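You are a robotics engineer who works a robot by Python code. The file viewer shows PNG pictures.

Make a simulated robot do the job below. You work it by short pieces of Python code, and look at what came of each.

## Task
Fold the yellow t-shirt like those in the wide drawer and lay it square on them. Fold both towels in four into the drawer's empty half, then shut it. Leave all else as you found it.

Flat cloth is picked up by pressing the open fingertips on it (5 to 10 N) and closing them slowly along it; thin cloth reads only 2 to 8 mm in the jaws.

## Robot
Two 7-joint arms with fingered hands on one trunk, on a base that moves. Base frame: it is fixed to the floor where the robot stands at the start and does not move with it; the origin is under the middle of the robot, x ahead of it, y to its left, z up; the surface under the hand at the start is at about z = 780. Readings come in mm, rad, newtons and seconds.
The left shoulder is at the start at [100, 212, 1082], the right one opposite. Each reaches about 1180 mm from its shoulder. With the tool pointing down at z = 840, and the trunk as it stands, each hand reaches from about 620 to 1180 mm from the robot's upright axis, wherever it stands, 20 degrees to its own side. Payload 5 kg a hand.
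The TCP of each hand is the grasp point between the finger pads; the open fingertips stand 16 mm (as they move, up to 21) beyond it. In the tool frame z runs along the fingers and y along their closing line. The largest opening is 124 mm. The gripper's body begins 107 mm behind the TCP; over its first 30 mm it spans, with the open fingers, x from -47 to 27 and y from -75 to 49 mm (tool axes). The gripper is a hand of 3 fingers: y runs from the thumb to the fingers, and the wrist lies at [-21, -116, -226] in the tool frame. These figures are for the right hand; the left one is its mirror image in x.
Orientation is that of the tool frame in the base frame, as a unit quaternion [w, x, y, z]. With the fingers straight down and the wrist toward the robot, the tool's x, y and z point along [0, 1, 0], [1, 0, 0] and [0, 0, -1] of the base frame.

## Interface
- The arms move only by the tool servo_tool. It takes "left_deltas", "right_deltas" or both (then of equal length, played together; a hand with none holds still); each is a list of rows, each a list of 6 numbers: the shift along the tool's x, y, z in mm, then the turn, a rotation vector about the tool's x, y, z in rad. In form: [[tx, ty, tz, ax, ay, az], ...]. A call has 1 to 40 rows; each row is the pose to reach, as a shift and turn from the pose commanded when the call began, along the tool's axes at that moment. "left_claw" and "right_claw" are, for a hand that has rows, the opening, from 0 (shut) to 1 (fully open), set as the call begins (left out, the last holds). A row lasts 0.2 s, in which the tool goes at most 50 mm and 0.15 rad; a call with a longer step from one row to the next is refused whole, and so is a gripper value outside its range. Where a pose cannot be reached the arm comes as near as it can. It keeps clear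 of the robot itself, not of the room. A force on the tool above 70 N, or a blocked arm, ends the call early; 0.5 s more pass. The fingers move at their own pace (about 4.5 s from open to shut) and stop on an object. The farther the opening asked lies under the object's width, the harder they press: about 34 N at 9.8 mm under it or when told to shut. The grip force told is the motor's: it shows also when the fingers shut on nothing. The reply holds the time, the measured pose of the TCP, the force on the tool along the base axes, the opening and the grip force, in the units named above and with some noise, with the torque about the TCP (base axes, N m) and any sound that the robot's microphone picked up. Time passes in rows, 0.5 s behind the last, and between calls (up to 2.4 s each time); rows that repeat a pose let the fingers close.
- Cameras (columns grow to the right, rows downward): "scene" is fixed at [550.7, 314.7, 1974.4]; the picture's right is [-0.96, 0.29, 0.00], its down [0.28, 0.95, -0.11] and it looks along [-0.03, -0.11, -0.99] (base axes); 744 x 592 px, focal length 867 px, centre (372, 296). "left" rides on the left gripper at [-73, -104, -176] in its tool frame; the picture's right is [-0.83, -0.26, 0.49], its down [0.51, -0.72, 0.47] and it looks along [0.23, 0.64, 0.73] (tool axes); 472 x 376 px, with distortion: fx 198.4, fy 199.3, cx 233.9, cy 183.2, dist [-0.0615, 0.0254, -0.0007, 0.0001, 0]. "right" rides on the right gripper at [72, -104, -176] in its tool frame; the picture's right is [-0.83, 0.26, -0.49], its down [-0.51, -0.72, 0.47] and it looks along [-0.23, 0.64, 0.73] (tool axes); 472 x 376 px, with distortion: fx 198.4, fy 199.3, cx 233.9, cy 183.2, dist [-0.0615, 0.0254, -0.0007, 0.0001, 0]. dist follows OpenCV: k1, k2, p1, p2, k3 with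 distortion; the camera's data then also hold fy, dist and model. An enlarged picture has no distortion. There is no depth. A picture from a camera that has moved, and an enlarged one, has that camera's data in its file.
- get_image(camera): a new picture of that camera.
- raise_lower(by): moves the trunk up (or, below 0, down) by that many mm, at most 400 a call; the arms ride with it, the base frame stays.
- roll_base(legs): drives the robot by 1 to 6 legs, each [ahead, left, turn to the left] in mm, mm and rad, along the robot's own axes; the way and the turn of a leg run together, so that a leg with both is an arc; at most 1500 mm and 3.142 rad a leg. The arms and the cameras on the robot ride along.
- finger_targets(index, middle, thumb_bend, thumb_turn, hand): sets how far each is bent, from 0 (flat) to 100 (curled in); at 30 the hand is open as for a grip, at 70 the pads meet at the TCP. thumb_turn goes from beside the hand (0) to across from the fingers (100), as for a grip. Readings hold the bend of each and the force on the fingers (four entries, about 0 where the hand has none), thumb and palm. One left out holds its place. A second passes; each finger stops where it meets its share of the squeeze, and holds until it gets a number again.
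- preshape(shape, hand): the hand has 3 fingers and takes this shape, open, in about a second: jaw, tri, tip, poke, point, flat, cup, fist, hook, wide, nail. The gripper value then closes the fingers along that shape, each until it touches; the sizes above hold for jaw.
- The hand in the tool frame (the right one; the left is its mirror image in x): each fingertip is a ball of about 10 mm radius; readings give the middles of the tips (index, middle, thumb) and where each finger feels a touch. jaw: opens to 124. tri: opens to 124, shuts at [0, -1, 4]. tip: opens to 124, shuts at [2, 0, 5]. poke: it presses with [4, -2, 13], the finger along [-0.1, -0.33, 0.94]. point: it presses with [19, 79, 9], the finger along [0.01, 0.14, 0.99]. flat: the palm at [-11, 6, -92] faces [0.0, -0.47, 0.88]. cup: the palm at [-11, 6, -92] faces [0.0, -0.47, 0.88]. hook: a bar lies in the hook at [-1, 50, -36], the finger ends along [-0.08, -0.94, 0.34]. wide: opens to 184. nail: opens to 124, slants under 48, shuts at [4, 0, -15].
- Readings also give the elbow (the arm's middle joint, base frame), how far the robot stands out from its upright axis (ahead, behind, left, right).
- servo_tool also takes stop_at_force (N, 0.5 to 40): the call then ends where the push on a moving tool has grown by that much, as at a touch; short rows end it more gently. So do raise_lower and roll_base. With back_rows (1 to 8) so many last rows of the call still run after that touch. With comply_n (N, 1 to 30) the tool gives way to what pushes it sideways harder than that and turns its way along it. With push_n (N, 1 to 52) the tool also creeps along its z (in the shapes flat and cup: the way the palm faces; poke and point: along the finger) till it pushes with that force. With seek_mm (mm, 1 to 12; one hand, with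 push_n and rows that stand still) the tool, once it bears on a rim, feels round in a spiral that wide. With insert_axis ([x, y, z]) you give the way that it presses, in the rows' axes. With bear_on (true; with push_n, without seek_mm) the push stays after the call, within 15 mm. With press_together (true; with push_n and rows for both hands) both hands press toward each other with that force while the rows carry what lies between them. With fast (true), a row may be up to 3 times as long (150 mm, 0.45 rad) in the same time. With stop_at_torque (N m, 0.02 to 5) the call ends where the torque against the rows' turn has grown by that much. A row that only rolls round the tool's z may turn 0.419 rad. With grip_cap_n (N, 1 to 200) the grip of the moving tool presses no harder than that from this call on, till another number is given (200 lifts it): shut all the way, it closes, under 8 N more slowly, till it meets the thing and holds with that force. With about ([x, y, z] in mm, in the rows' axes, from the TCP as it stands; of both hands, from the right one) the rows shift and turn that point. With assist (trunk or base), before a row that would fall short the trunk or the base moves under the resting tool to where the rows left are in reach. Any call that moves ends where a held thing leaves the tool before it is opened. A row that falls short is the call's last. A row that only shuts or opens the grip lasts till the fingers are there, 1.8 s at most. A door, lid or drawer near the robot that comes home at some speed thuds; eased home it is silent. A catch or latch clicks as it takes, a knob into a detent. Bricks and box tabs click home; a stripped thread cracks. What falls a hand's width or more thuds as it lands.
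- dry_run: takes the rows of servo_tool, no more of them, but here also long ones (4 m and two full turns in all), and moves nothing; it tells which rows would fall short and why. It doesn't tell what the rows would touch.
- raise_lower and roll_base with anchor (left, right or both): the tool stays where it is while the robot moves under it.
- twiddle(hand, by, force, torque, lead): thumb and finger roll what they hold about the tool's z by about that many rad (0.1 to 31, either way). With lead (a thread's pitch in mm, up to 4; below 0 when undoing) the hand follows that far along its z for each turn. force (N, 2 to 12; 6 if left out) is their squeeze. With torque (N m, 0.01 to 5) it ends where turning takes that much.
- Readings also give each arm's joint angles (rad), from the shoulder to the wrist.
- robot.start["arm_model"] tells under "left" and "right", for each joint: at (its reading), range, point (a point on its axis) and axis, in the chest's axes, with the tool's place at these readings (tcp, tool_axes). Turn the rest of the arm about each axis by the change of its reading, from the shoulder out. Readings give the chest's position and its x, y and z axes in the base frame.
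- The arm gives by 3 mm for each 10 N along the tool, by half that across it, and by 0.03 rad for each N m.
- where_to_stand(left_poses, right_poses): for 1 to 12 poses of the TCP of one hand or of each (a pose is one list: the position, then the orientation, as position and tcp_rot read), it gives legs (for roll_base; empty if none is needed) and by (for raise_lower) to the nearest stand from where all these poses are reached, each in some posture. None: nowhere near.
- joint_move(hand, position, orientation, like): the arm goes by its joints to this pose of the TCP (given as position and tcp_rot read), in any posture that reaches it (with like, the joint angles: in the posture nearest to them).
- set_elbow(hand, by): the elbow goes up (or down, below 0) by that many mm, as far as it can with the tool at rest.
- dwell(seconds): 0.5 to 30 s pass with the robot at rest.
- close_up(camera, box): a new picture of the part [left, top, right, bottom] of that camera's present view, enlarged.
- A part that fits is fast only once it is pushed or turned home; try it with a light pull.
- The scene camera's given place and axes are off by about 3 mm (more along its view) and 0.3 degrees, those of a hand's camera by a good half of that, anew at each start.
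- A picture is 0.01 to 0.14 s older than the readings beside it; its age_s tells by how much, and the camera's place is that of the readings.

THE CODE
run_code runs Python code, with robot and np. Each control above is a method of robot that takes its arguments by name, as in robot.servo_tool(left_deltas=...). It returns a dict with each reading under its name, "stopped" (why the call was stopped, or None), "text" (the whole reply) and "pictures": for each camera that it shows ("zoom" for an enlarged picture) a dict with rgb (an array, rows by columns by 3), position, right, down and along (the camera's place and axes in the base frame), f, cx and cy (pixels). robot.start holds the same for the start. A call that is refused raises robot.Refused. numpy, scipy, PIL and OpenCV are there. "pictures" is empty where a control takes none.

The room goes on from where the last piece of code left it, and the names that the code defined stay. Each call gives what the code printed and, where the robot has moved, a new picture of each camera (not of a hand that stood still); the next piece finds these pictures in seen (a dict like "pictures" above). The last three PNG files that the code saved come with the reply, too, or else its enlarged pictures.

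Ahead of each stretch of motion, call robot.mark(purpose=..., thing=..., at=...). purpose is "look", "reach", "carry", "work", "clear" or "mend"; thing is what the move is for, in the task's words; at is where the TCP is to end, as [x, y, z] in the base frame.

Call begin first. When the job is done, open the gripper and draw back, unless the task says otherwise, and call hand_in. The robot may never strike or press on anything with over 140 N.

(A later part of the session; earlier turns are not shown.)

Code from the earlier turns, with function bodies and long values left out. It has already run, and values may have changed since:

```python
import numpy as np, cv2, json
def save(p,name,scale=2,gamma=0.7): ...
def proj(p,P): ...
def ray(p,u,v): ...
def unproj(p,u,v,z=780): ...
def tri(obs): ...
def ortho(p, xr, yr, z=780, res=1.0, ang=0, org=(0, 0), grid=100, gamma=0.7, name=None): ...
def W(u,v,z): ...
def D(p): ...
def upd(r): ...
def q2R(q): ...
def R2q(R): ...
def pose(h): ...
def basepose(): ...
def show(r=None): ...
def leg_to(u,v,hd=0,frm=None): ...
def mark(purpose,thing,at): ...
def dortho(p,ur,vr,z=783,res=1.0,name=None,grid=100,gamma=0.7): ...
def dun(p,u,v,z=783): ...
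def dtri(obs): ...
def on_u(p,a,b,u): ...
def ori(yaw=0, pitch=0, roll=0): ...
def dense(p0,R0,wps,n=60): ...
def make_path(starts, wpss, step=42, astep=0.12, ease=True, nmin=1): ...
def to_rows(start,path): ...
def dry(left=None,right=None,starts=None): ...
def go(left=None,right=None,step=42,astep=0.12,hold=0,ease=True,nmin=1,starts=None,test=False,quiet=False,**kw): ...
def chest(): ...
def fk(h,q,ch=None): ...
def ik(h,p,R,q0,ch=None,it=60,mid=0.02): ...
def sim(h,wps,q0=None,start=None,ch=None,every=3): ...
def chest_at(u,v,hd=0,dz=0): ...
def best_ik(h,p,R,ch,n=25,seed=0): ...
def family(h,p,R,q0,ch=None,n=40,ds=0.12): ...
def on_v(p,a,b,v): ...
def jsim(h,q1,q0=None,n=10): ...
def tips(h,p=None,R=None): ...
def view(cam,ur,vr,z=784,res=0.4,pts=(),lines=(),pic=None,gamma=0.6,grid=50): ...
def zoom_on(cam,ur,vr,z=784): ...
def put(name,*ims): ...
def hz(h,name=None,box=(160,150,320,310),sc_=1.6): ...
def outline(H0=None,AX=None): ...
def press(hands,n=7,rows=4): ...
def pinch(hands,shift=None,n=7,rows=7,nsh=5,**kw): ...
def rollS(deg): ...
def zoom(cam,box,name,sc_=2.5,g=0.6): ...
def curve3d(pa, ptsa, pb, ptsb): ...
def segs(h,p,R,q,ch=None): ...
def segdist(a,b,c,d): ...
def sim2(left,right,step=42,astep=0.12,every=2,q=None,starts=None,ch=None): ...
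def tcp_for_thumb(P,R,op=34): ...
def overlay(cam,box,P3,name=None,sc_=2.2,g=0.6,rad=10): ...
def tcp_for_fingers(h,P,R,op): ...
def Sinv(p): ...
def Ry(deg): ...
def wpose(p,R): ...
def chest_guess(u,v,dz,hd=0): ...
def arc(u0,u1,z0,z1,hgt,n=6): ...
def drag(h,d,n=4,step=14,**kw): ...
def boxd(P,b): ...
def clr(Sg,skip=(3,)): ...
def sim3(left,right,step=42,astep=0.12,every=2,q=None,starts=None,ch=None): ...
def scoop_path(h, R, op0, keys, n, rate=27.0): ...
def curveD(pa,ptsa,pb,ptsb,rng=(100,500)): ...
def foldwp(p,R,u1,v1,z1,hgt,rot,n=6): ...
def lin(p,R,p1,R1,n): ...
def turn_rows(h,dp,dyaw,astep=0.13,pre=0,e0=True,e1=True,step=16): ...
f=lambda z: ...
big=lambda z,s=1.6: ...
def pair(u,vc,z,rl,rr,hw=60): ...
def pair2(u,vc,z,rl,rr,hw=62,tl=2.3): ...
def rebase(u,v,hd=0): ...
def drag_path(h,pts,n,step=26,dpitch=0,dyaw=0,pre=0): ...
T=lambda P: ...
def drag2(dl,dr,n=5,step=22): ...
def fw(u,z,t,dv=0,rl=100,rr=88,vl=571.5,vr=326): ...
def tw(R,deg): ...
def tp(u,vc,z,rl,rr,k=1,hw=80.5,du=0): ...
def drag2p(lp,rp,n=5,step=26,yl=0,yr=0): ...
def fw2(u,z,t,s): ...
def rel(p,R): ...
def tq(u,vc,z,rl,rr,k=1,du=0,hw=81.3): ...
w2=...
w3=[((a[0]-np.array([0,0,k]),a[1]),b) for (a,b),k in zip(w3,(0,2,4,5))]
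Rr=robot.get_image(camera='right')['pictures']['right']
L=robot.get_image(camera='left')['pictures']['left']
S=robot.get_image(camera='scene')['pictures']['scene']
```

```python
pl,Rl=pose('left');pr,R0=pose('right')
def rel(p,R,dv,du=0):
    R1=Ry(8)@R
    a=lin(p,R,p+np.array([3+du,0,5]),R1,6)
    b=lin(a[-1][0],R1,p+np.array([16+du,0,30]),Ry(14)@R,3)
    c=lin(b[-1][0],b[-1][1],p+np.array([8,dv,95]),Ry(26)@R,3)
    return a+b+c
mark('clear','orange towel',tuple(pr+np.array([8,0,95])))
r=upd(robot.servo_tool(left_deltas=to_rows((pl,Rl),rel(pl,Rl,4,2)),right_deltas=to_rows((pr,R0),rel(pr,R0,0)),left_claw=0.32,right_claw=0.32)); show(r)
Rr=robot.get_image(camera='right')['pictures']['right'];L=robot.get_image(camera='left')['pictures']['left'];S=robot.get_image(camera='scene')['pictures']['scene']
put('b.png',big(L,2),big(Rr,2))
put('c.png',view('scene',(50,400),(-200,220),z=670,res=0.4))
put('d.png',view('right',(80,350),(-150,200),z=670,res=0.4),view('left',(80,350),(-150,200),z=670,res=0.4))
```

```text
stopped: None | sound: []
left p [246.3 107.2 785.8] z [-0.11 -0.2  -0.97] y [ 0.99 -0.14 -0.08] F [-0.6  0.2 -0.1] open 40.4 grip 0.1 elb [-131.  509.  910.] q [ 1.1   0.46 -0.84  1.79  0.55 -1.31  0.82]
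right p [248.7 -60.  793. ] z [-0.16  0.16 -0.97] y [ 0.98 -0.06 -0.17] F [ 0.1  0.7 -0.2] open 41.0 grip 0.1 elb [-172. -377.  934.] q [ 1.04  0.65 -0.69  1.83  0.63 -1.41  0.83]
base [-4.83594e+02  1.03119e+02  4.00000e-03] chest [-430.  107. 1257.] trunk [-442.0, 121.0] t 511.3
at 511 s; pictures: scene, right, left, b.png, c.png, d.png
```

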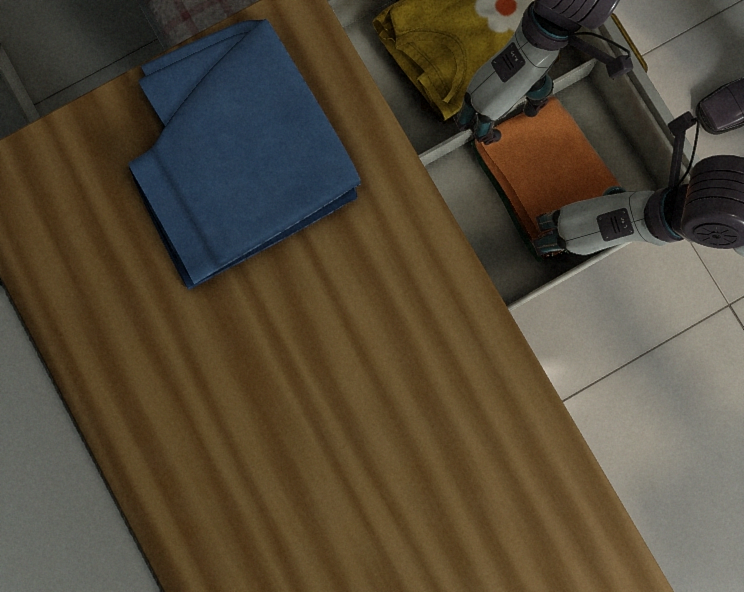

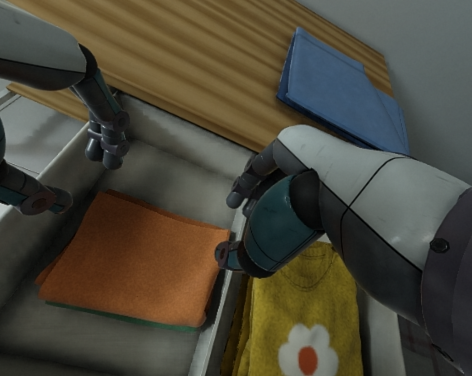

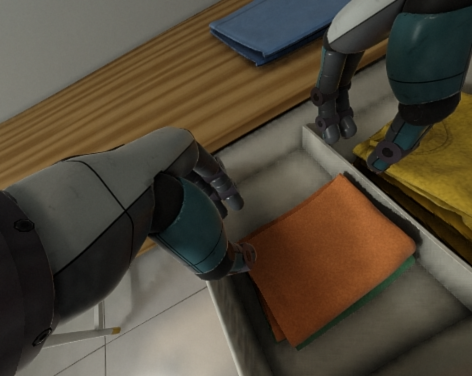

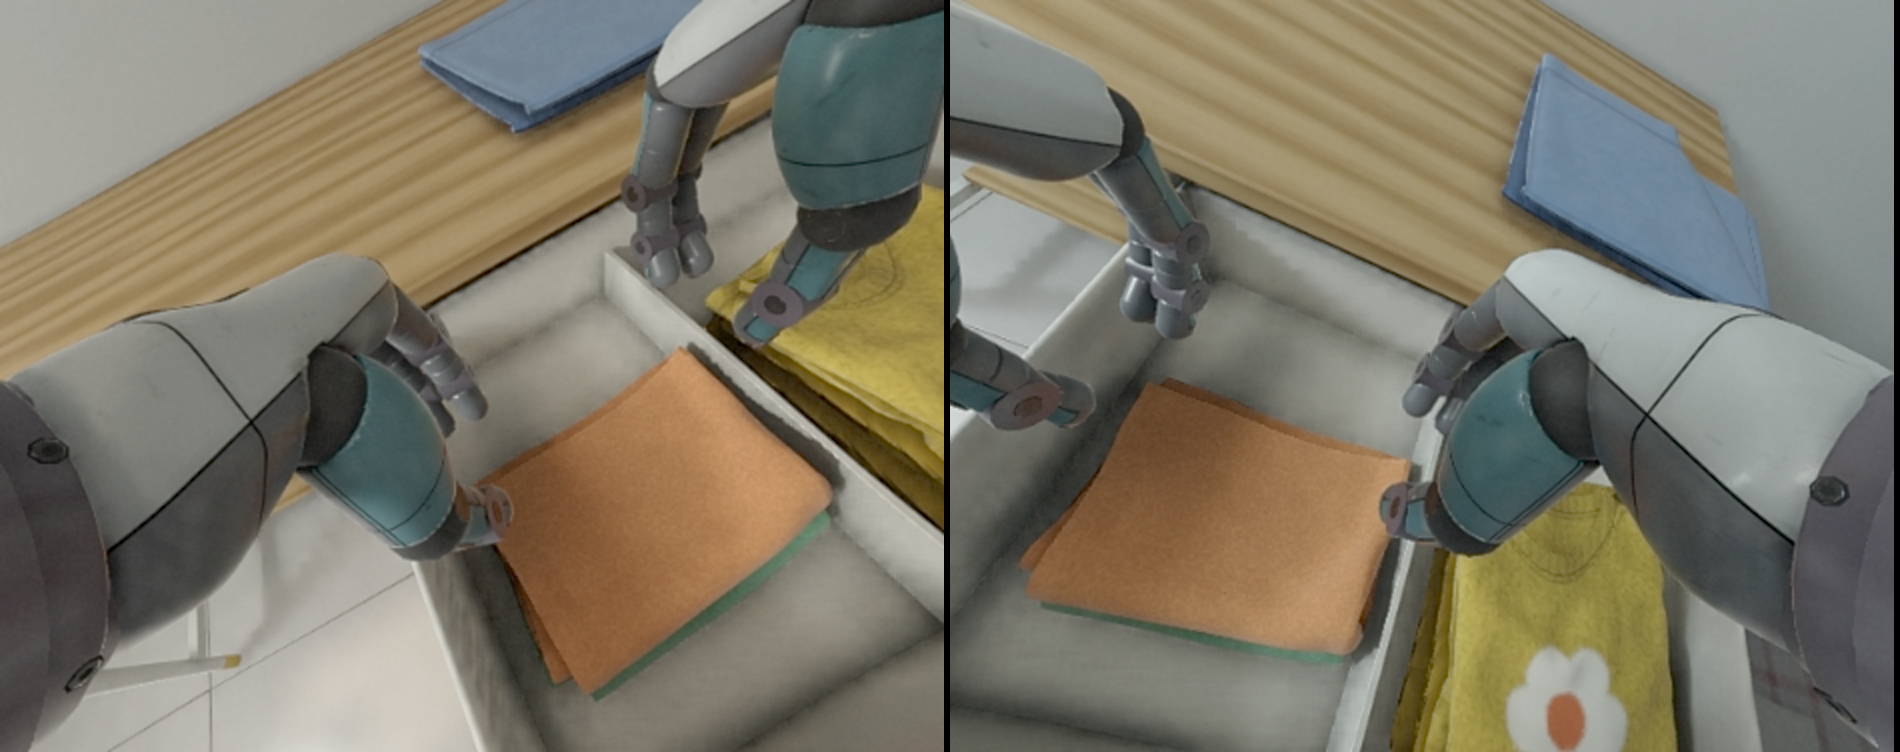

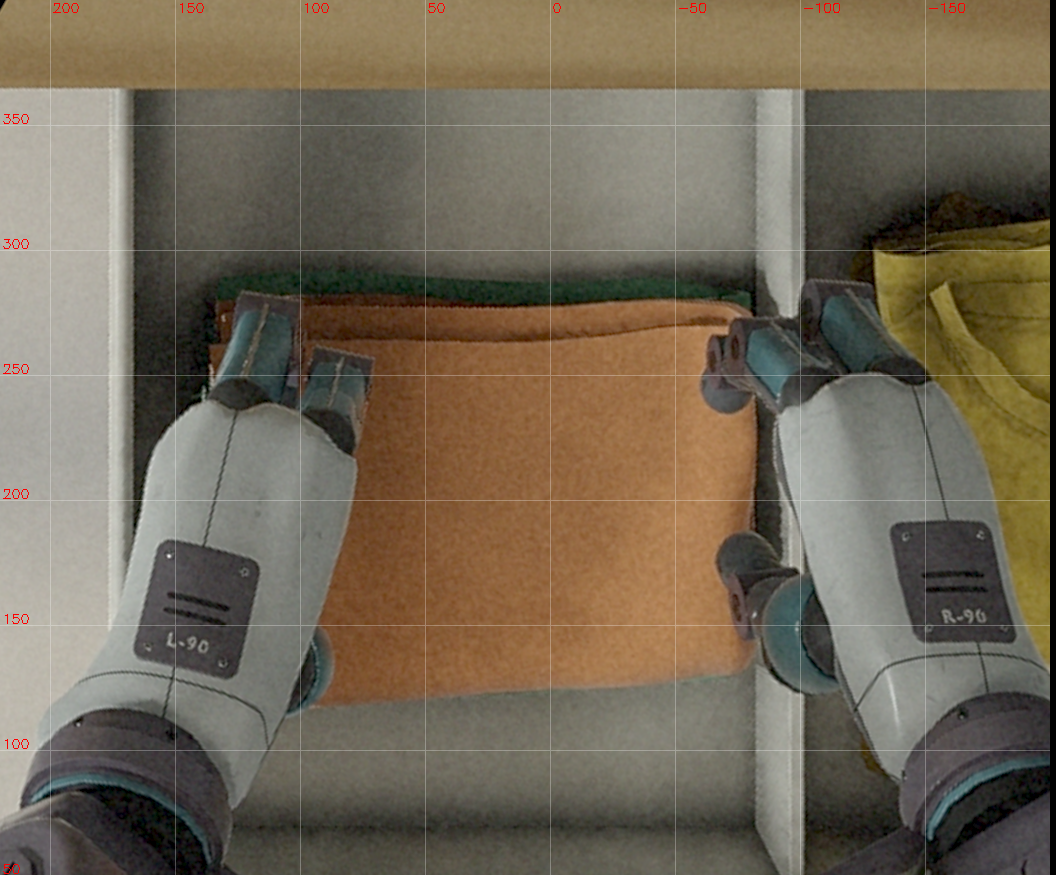

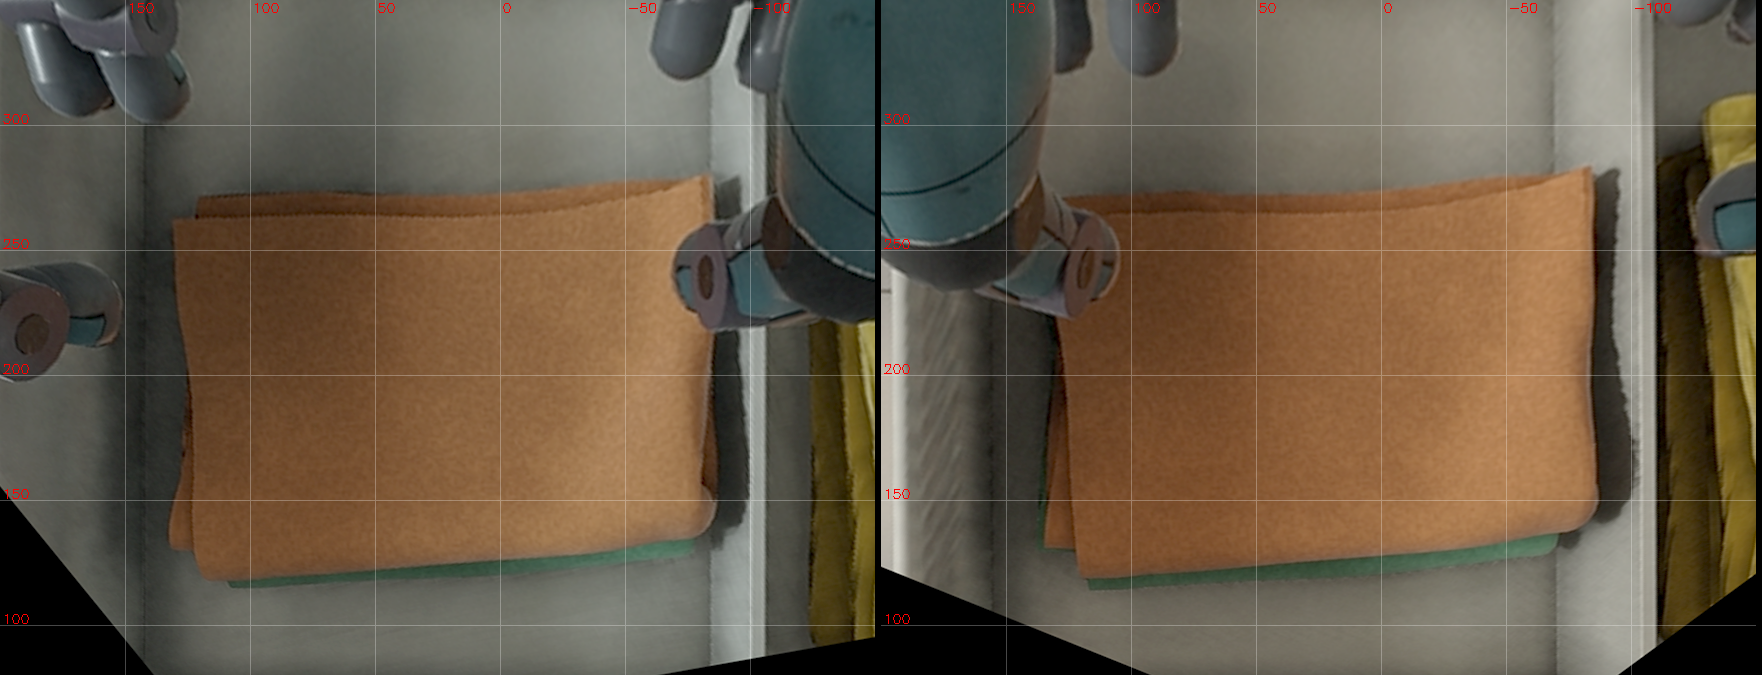

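```python
z=robot.close_up(camera='right',box=[200,230,400,376])['pictures']['zoom']; z2=robot.close_up(camera='left',box=[330,60,472,260])['pictures']['zoom']
put('e.png',big(z2,1.8),big(z,1.8))
print('orange top back-right',dtri([(L,341,174),(Rr,229,230)]),'front-right',dtri([(L,414,247),(Rr,203,318)]))
pl,Rl=pose('left');pr,R0=pose('right')
RP=ori(0,62)
wpR=[(np.array([200,-55,835.]),ori(0,0)),(np.array([60,-30,835.]),ori(0,28)),(np.array([-15,-14,785.]),ori(0,52)),(np.array([-15,-10,722.]),RP),(np.array([0,-10,707.]),RP)]
wpL=[(np.array([225,125,830.]),ori(-10,2)),(np.array([170,190,875.]),ori(-10,12)),(np.array([130,250,895.]),ori(-10,20)),(np.array([110,285,900.]),ori(-10,24)),(np.array([105,295,900.]),ori(-10,25))]
q=sim3(wpL,wpR,step=38,every=2)
go(left=wpL,right=wpR,step=38,test=True)
q2=sim3(None,[(np.array([372,-10,707.]),RP)],q=q,starts={'left':wpL[-1],'right':wpR[-1]},every=3)
```

```text
orange top back-right (array([278.3, -81. , 674.2]), [array([0.2, 0.2]), array([ 0. , -0.3])]) front-right (array([143.9, -85.4, 658.8]), [array([-1.9, -1.2]), array([-0.2,  1.8])])
0 gap 45  | l err0 j6:0.66 elb[-127  515  916] clr114(2 top) | r err0 j6:0.58 elb[-175 -387  940] clr120(2 top)
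2 gap 20  | l err0 j4:0.53 elb[-125  537  932] clr158(2 lwall) | r err0 j4:0.38 elb[-204 -415  947] clr174(2 front)
4 gap 86  | l err0 j4:0.39 elb[-153  579  939] clr179(2 lwall) | r err0 j4:0.16 elb[-276 -440  933] clr130(2 front)
6 gap 129  | l err0 j4:0.26 elb[-190  622  950] clr191(2 front) | r err0 j4:0.05 elb[-353 -446  917] clr117(2 front)
8 gap 174  | l err0 j4:0.17 elb[-230  662  966] clr194(2 front) | r err0 j4:0.11 elb[-434 -439  905] clr108(2 front)
10 gap 240  | l err0 j4:0.09 elb[-280  704  995] clr204(2 front) | r err0 j4:0.34 elb[-470 -413  885] clr82(2 front)
12 gap 285  | l err0 j4:0.06 elb[-315  730 1021] clr212(2 front) | r err0 j4:0.53 elb[-463 -390  866] clr56(2 front)
13 rows: every row is in reach
left fingertips at the last pose, as now bent (base frame): [[65.0, 305.0, 908.0], [65.0, 329.0, 909.0], [9.0, 310.0, 885.0]]
right fingertips at the last pose, as now bent (base frame): [[18.0, 3.0, 731.0], [23.0, -19.0, 731.0], [-10.0, -12.0, 679.0]]
0 gap 275  | r err0 j4:0.55 elb[-452 -385  861] clr33(2 front)
1 gap 259  | r err0 j4:0.59 elb[-429 -376  853] clr-8(2 front)
2 gap 248  | r err0 j4:0.64 elb[-406 -365  845] clr-44(2 front)
3 gap 242  | r err0 j4:0.69 elb[-382 -354  839] clr-55(2 front)
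4 gap 240  | r err0 j4:0.76 elb[-356 -342  835] clr-55(2 front)
5 gap 244  | r err0 j4:0.83 elb[-329 -329  832] clr-55(2 front)
6 gap 250  | r err0 j4:0.91 elb[-301 -315  831] clr-61(1 front)
7 gap 248  | r err0 j2:0.88 elb[-272 -301  833] clr-75(1 front)
8 gap 252  | r err0 j2:0.85 elb[-241 -285  837] clr-75(1 front)
9 gap 255  | r err0 j2:0.83 elb[-227 -277  840] clr-75(1 front)
at 511 s; pictures: scene, e.png
```

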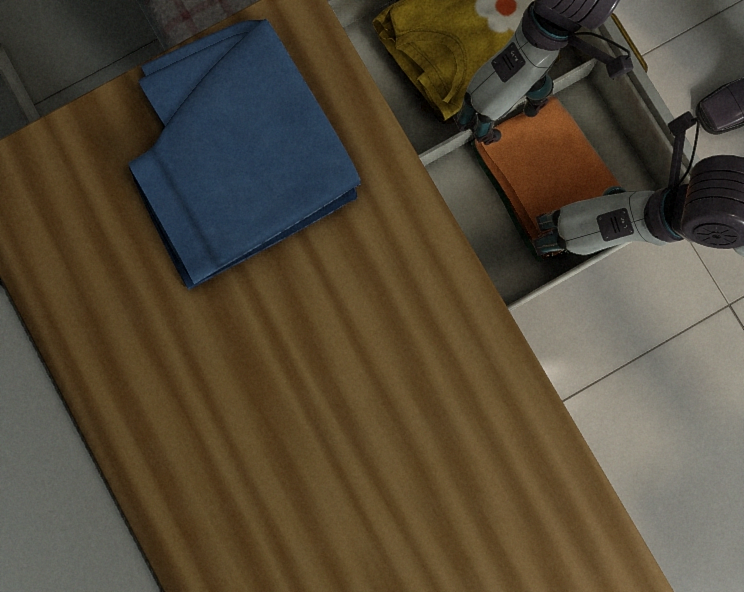

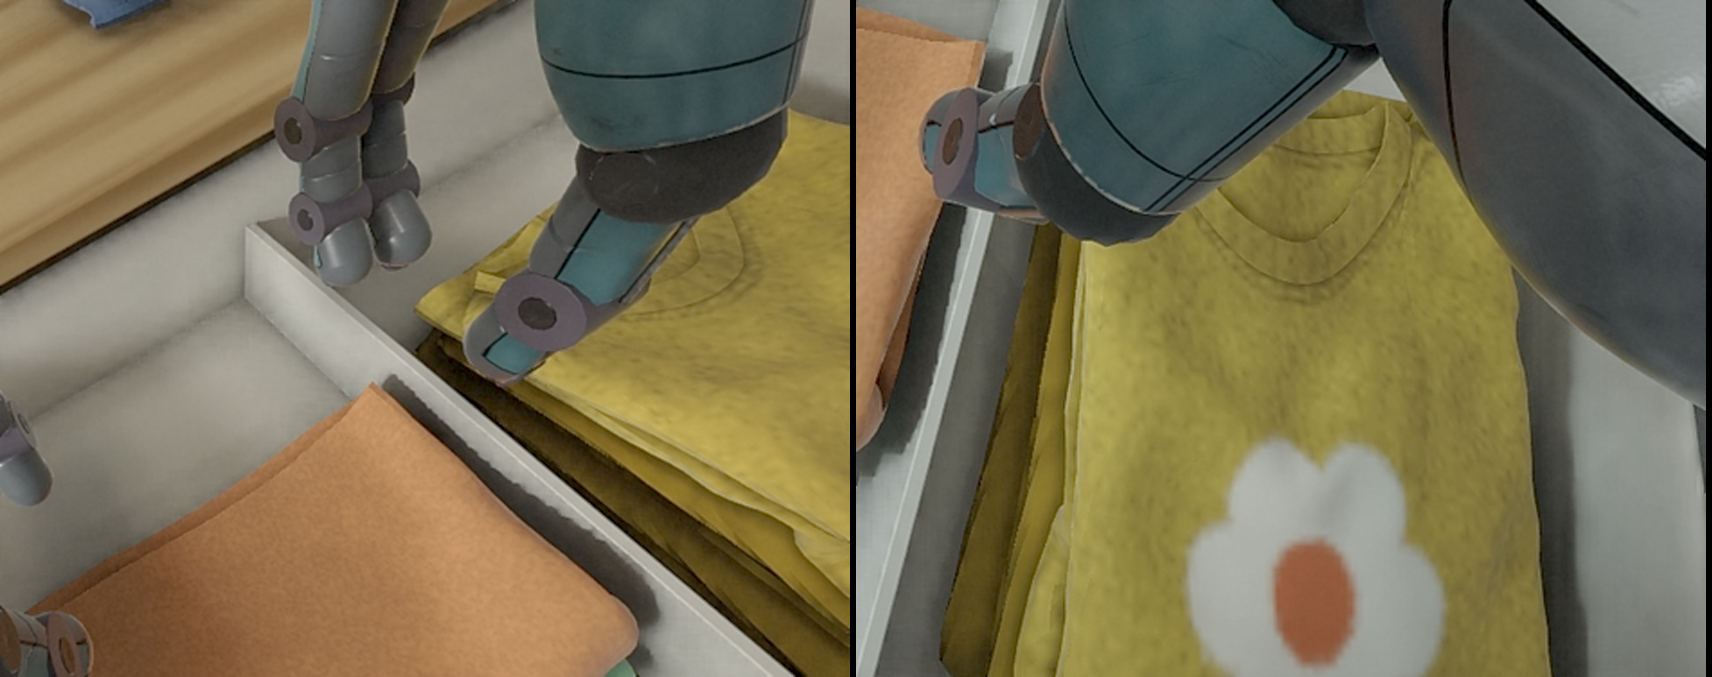

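```python
wpR=[(np.array([200,-66,836.]),ori(0,0,6)),(np.array([60,-36,835.]),ori(0,28)),(np.array([-15,-14,785.]),ori(0,52)),(np.array([-15,-10,724.]),RP),(np.array([0,-10,707.]),RP)]
wpL=[(np.array([238,160,835.]),ori(-14,2,-8)),(np.array([200,245,878.]),ori(-12,12,-3)),(np.array([165,290,893.]),ori(-10,20)),(np.array([152,305,897.]),ori(-10,24)),(np.array([150,308,897.]),ori(-10,25))]
q=sim3(wpL,wpR,step=38,every=3)
r=go(left=wpL,right=wpR,step=38,test=True)
if 'every row is in reach' in r['text']:
    mark('reach','wide drawer',(0,-10,707))
    go(left=wpL,right=wpR,step=38,left_claw=0.6,right_claw=0.03)
    Rr=robot.get_image(camera='right')['pictures']['right'];L=robot.get_image(camera='left')['pictures']['left'];S=robot.get_image(camera='scene')['pictures']['scene']
    put('b.png',big(L,2),big(Rr,2))
    put('c.png',view('scene',(0,400),(-400,220),z=680,res=0.4))
```

```text
0 gap 72  | l err0 j4:0.69 elb[-133  526  918] clr112(2 top) | r err0 j6:0.60 elb[-180 -391  940] clr119(2 top)
3 gap 148  | l err0 j4:0.49 elb[-167  604  951] clr176(2 lwall) | r err0 j4:0.25 elb[-264 -444  942] clr147(2 front)
6 gap 199  | l err0 j4:0.33 elb[-217  659  971] clr210(2 lwall) | r err0 j4:0.05 elb[-371 -442  910] clr117(2 front)
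9 gap 243  | l err0 j4:0.21 elb[-269  695  987] clr220(2 front) | r err0 j4:0.21 elb[-481 -418  892] clr100(2 front)
12 gap 301  | l err0 j4:0.16 elb[-307  716 1000] clr223(2 front) | r err0 j4:0.53 elb[-480 -381  862] clr56(2 front)
13 rows: every row is in reach
left fingertips at the last pose, as now bent (base frame): [[106.0, 327.0, 905.0], [106.0, 351.0, 906.0], [50.0, 333.0, 882.0]]
right fingertips at the last pose, as now bent (base frame): [[18.0, 3.0, 731.0], [23.0, -19.0, 731.0], [-10.0, -12.0, 679.0]]
stopped: None | sound: []
left p [150.6 308.  897.5] z [ 0.42 -0.07 -0.91] y [ 0.89 -0.16  0.42] F [-0.  -0.1 -0.5] open 71.8 grip 0.1 elb [-313.  710.  989.] q [ 0.73  1.   -0.62  2.35  0.15 -1.03  0.96]
right p [-3.000e-01 -9.700e+00  7.074e+02] z [ 0.88 -0.   -0.47] y [0.47 0.   0.88] F [-0.1  0.6  0.3] open 4.2 grip 0.1 elb [-459. -392.  867.] q [ 0.28  0.7  -0.99  1.98 -1.67 -1.15  1.95]
base [-4.83594e+02  1.03119e+02  4.00000e-03] chest [-430.  107. 1257.] trunk [-442.0, 121.0] t 514.4
["left joints allow a turn about the tool's z of: [4.887, -2.094]", "right joints allow a turn about the tool's z of: [2.269, -4.538]"]
at 514 s; pictures: scene, right, left, b.png, c.png
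```

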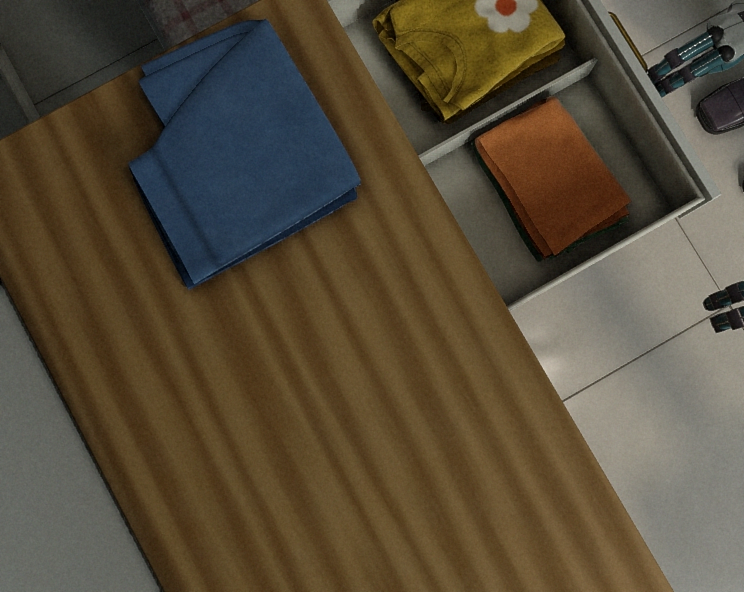

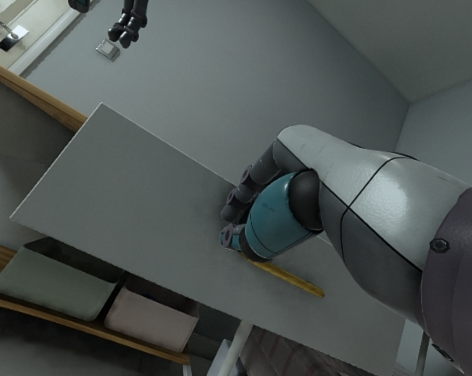

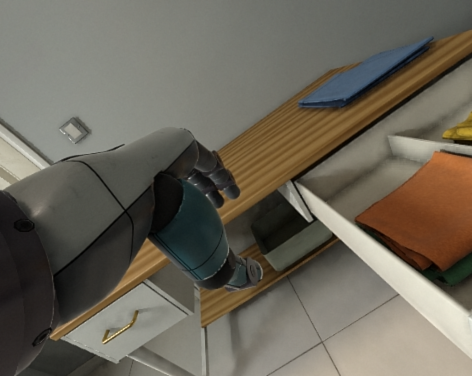

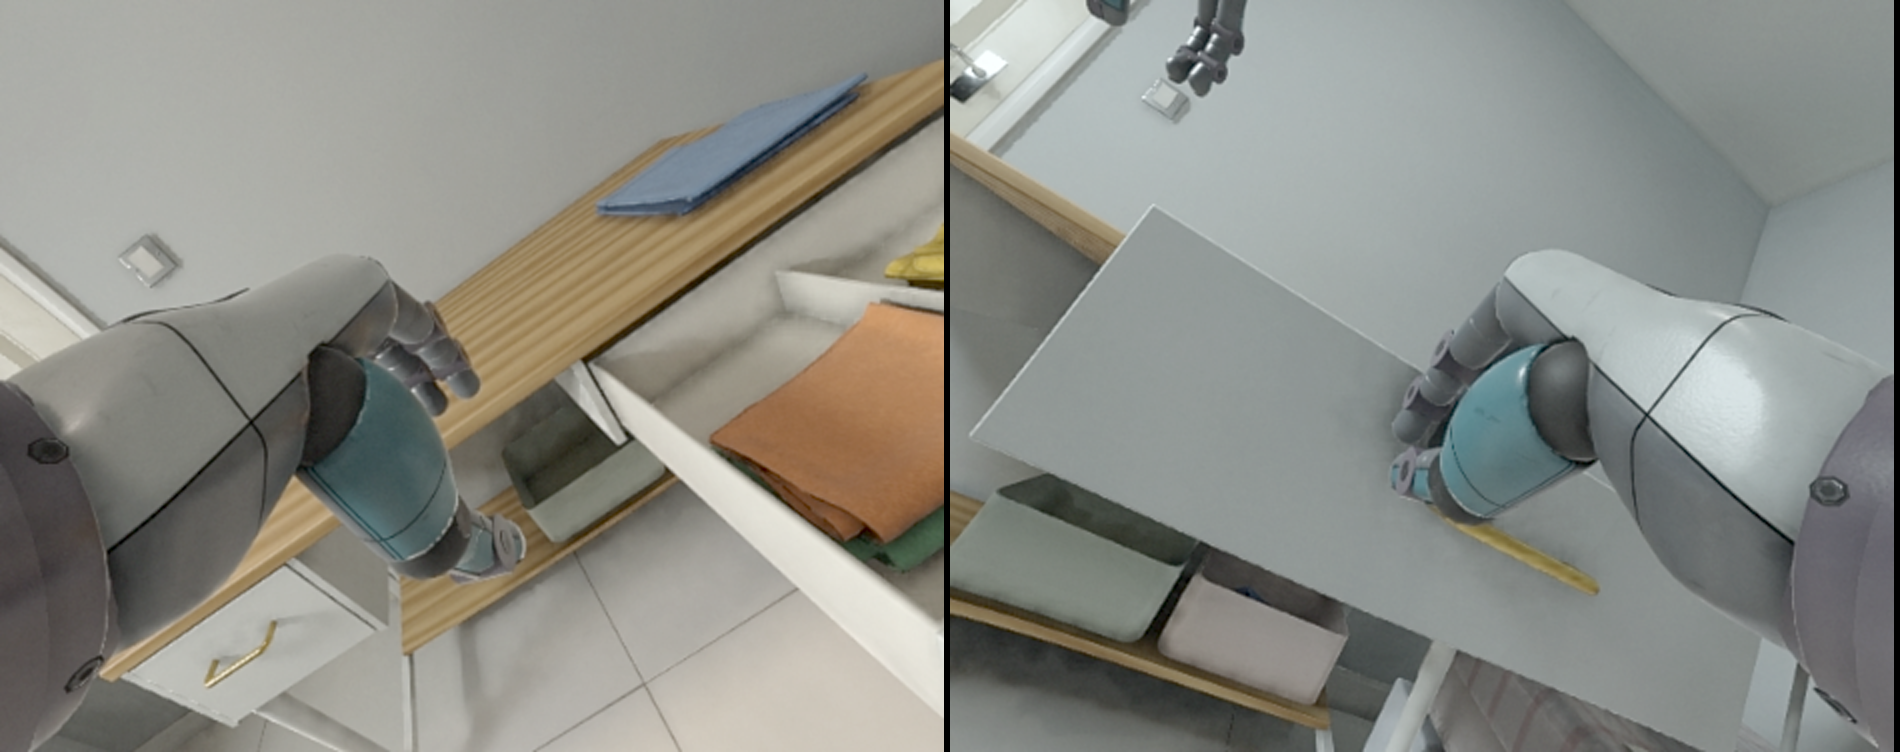

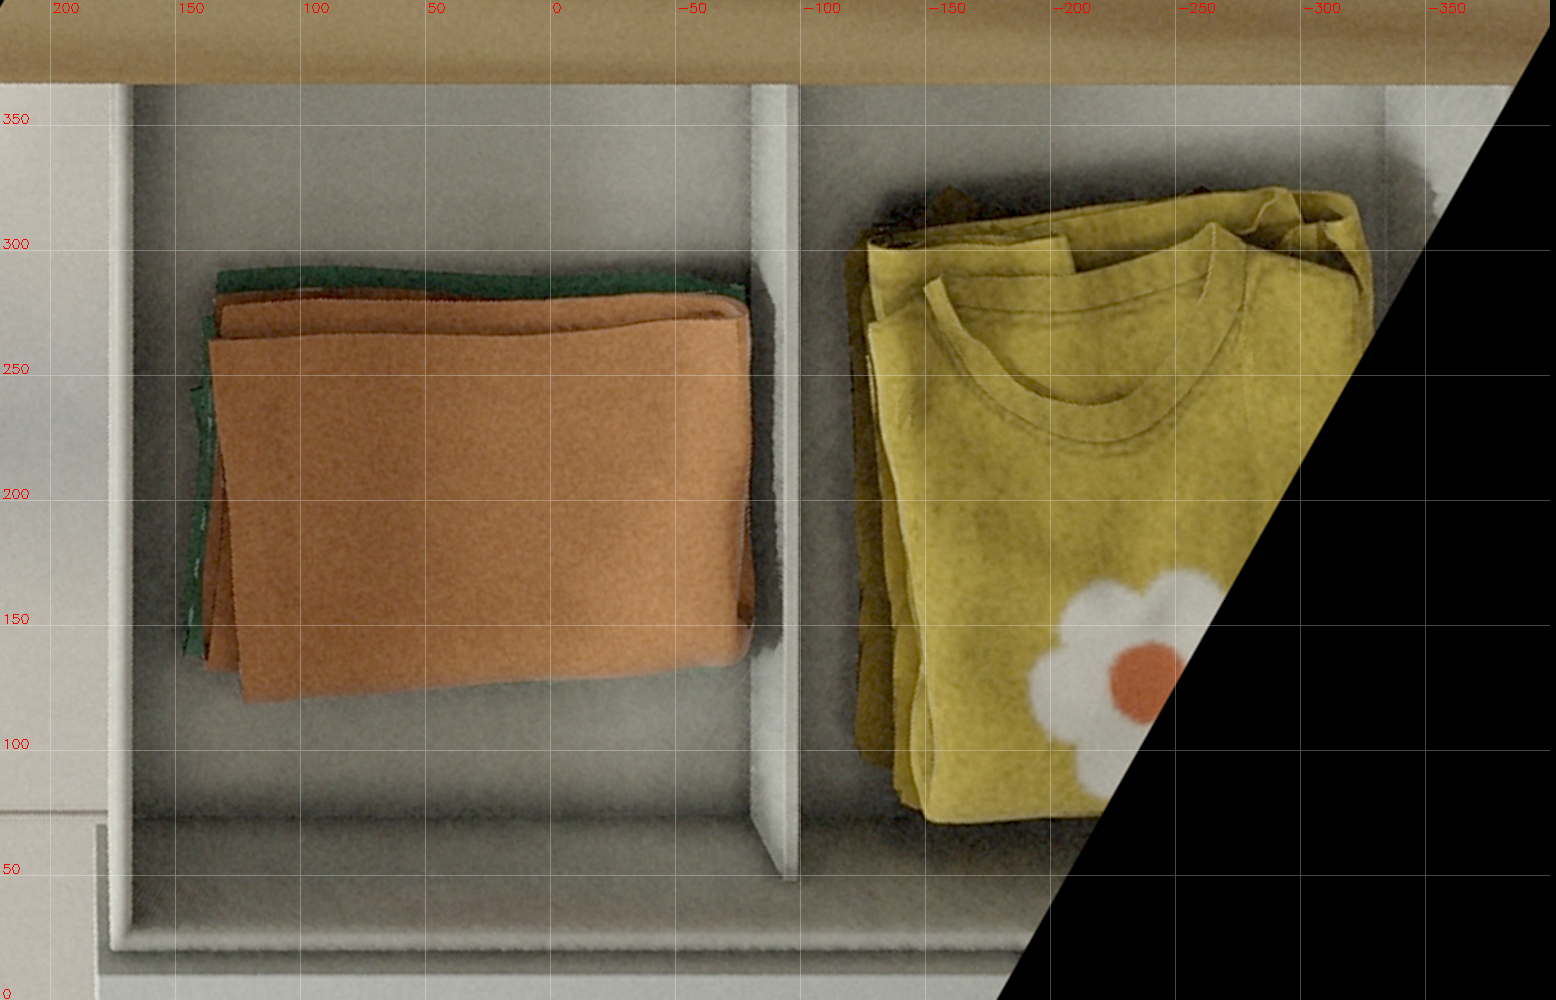

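```python
pr,R0=pose('right')
st=[5,7,8,12,17,22,26,28,28,28,28,28,26,24,21,17,12,8,5]; u=np.cumsum(st); print(u[-1])
path=[(np.array([pr[0]+x,pr[1]+min(7,x*0.7),707.]),RP) for x in u]
print(robot.dry_run(right_deltas=to_rows((pr,R0),path+[(np.array([385,-3,707.]),RP)]))['text'])
mark('work','wide drawer',(370,-3,707))
r=upd(robot.servo_tool(right_deltas=to_rows((pr,R0),path))); show(r)
Rr=robot.get_image(camera='right')['pictures']['right'];L=robot.get_image(camera='left')['pictures']['left'];S=robot.get_image(camera='scene')['pictures']['scene']
put('b.png',big(L,2),big(Rr,2))
put('c.png',view('scene',(280,460),(-300,240),z=750,res=0.35))
```

```text
350
every row is in reach
right fingertips at the last pose, as now bent (base frame): [[383.0, 95.0, 716.0], [389.0, 72.0, 716.0], [372.0, 84.0, 694.0]]
stopped: None | sound: []
left p [150.  307.8 897.7] z [ 0.42 -0.07 -0.91] y [ 0.89 -0.16  0.42] F [-0.3  0.1 -0.5] open 71.8 grip 0.1 elb [-313.  709.  990.] q [ 0.73  1.   -0.62  2.35  0.15 -1.03  0.96]
right p [346.7  -2.1 706.4] z [ 0.88  0.   -0.47] y [ 0.47 -0.    0.88] F [-5.7 -0.3 -1.3] open 4.5 grip 0.2 elb [-240. -284.  839.] q [ 0.8   0.44 -0.89  1.43 -1.47 -0.8   2.06]
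base [-4.83594e+02  1.03119e+02  4.00000e-03] chest [-431.  107. 1258.] trunk [-442.0, 121.0] t 518.6
at 519 s; pictures: scene, right, b.png, c.png
```

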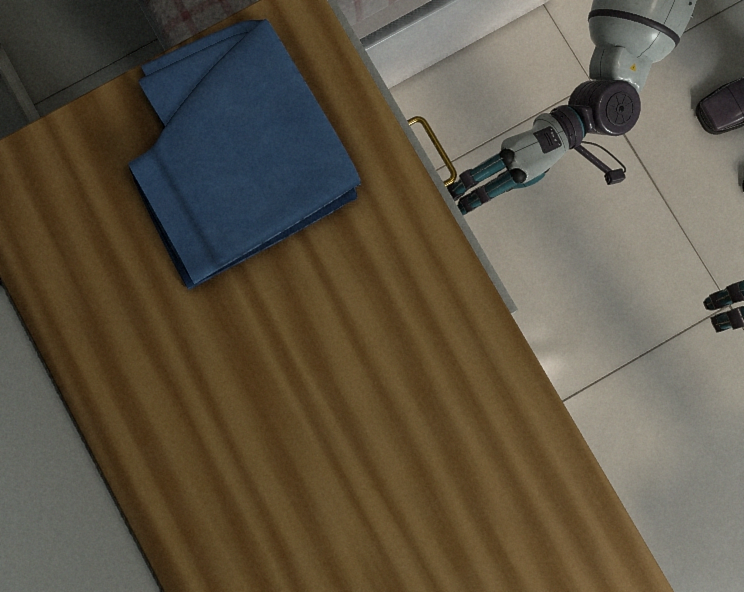

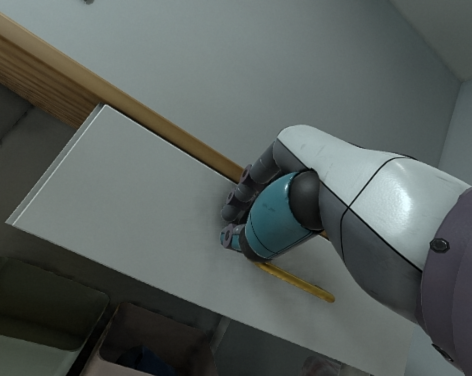

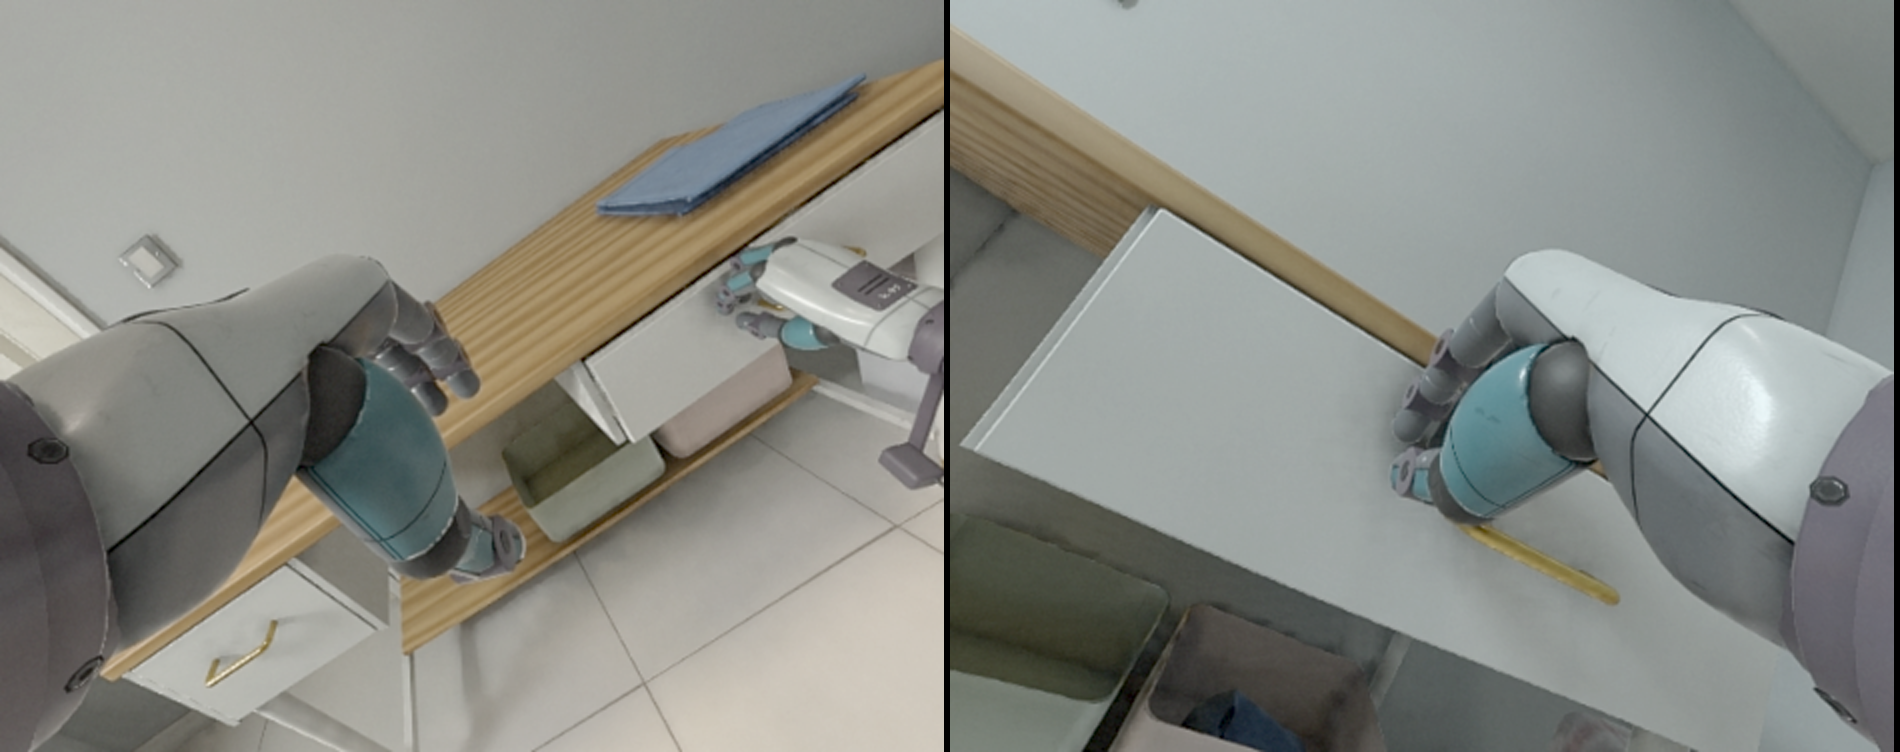

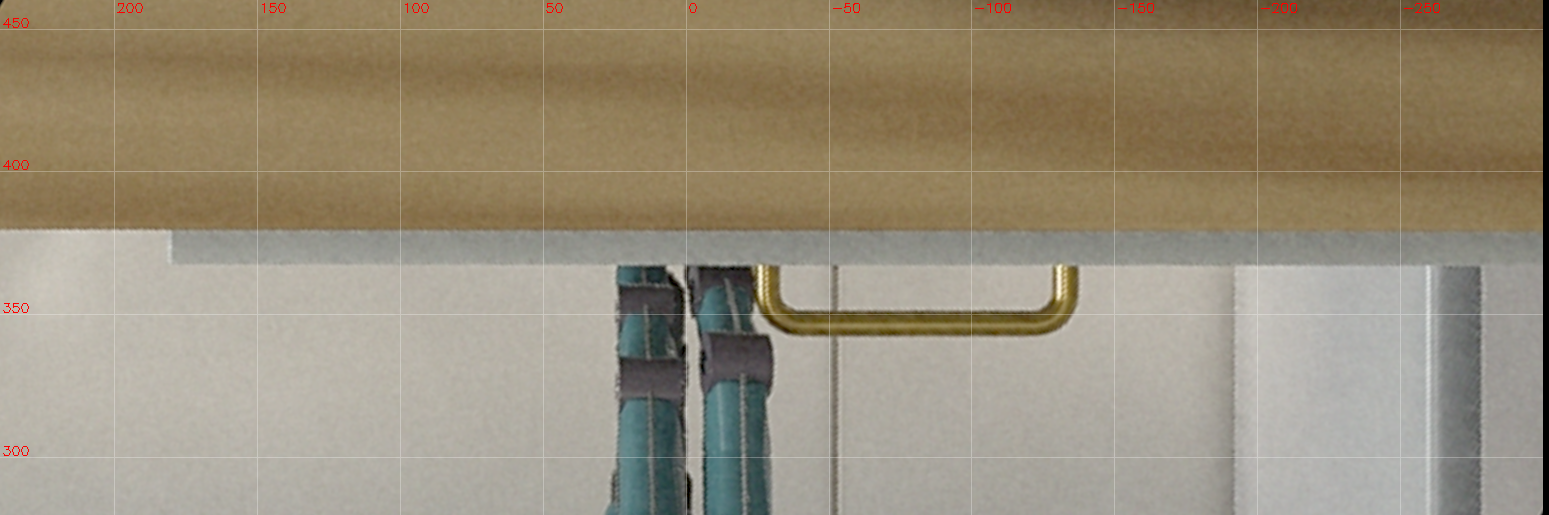

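```python
pr,R0=pose('right')
path=[(pr+np.array([x,0,0.]),R0) for x in (4,8,12,16,19,22,24,26,28,30,32,34)]
r=upd(robot.servo_tool(right_deltas=to_rows((pr,R0),path),stop_at_force=10)); show(r)
Rr=robot.get_image(camera='right')['pictures']['right'];L=robot.get_image(camera='left')['pictures']['left'];S=robot.get_image(camera='scene')['pictures']['scene']
z=robot.close_up(camera='left',box=[250,100,450,260])['pictures']['zoom']; z2=robot.close_up(camera='left',box=[30,240,230,376])['pictures']['zoom']
put('b.png',big(z2,2),big(z,2))
put('c.png',view('scene',(280,460),(-300,240),z=682,res=0.35))
```

```text
stopped: stopped in row 8 (right hand): the force on the tool changed by as much as was asked; the commanded pose now lies on the row's line, as far along as the tool got | sound: [('heard', 'click')]
left p [149.8 307.8 897.7] z [ 0.42 -0.07 -0.91] y [ 0.89 -0.16  0.42] F [-0.3  0.4 -0.3] open 71.8 grip 0.0 elb [-313.  709.  990.] q [ 0.73  1.   -0.62  2.35  0.15 -1.03  0.96]
right p [367.1  -0.9 708. ] z [ 0.88  0.   -0.47] y [ 0.47 -0.    0.88] F [-4.1 -0.6  0. ] open 5.3 grip 0.1 elb [-226. -275.  841.] q [ 0.84  0.42 -0.89  1.38 -1.48 -0.78  2.08]
base [-4.83594e+02  1.03119e+02  4.00000e-03] chest [-431.  107. 1258.] trunk [-443.0, 121.0] t 520.7
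at 521 s; pictures: scene, right, b.png, c.png
```

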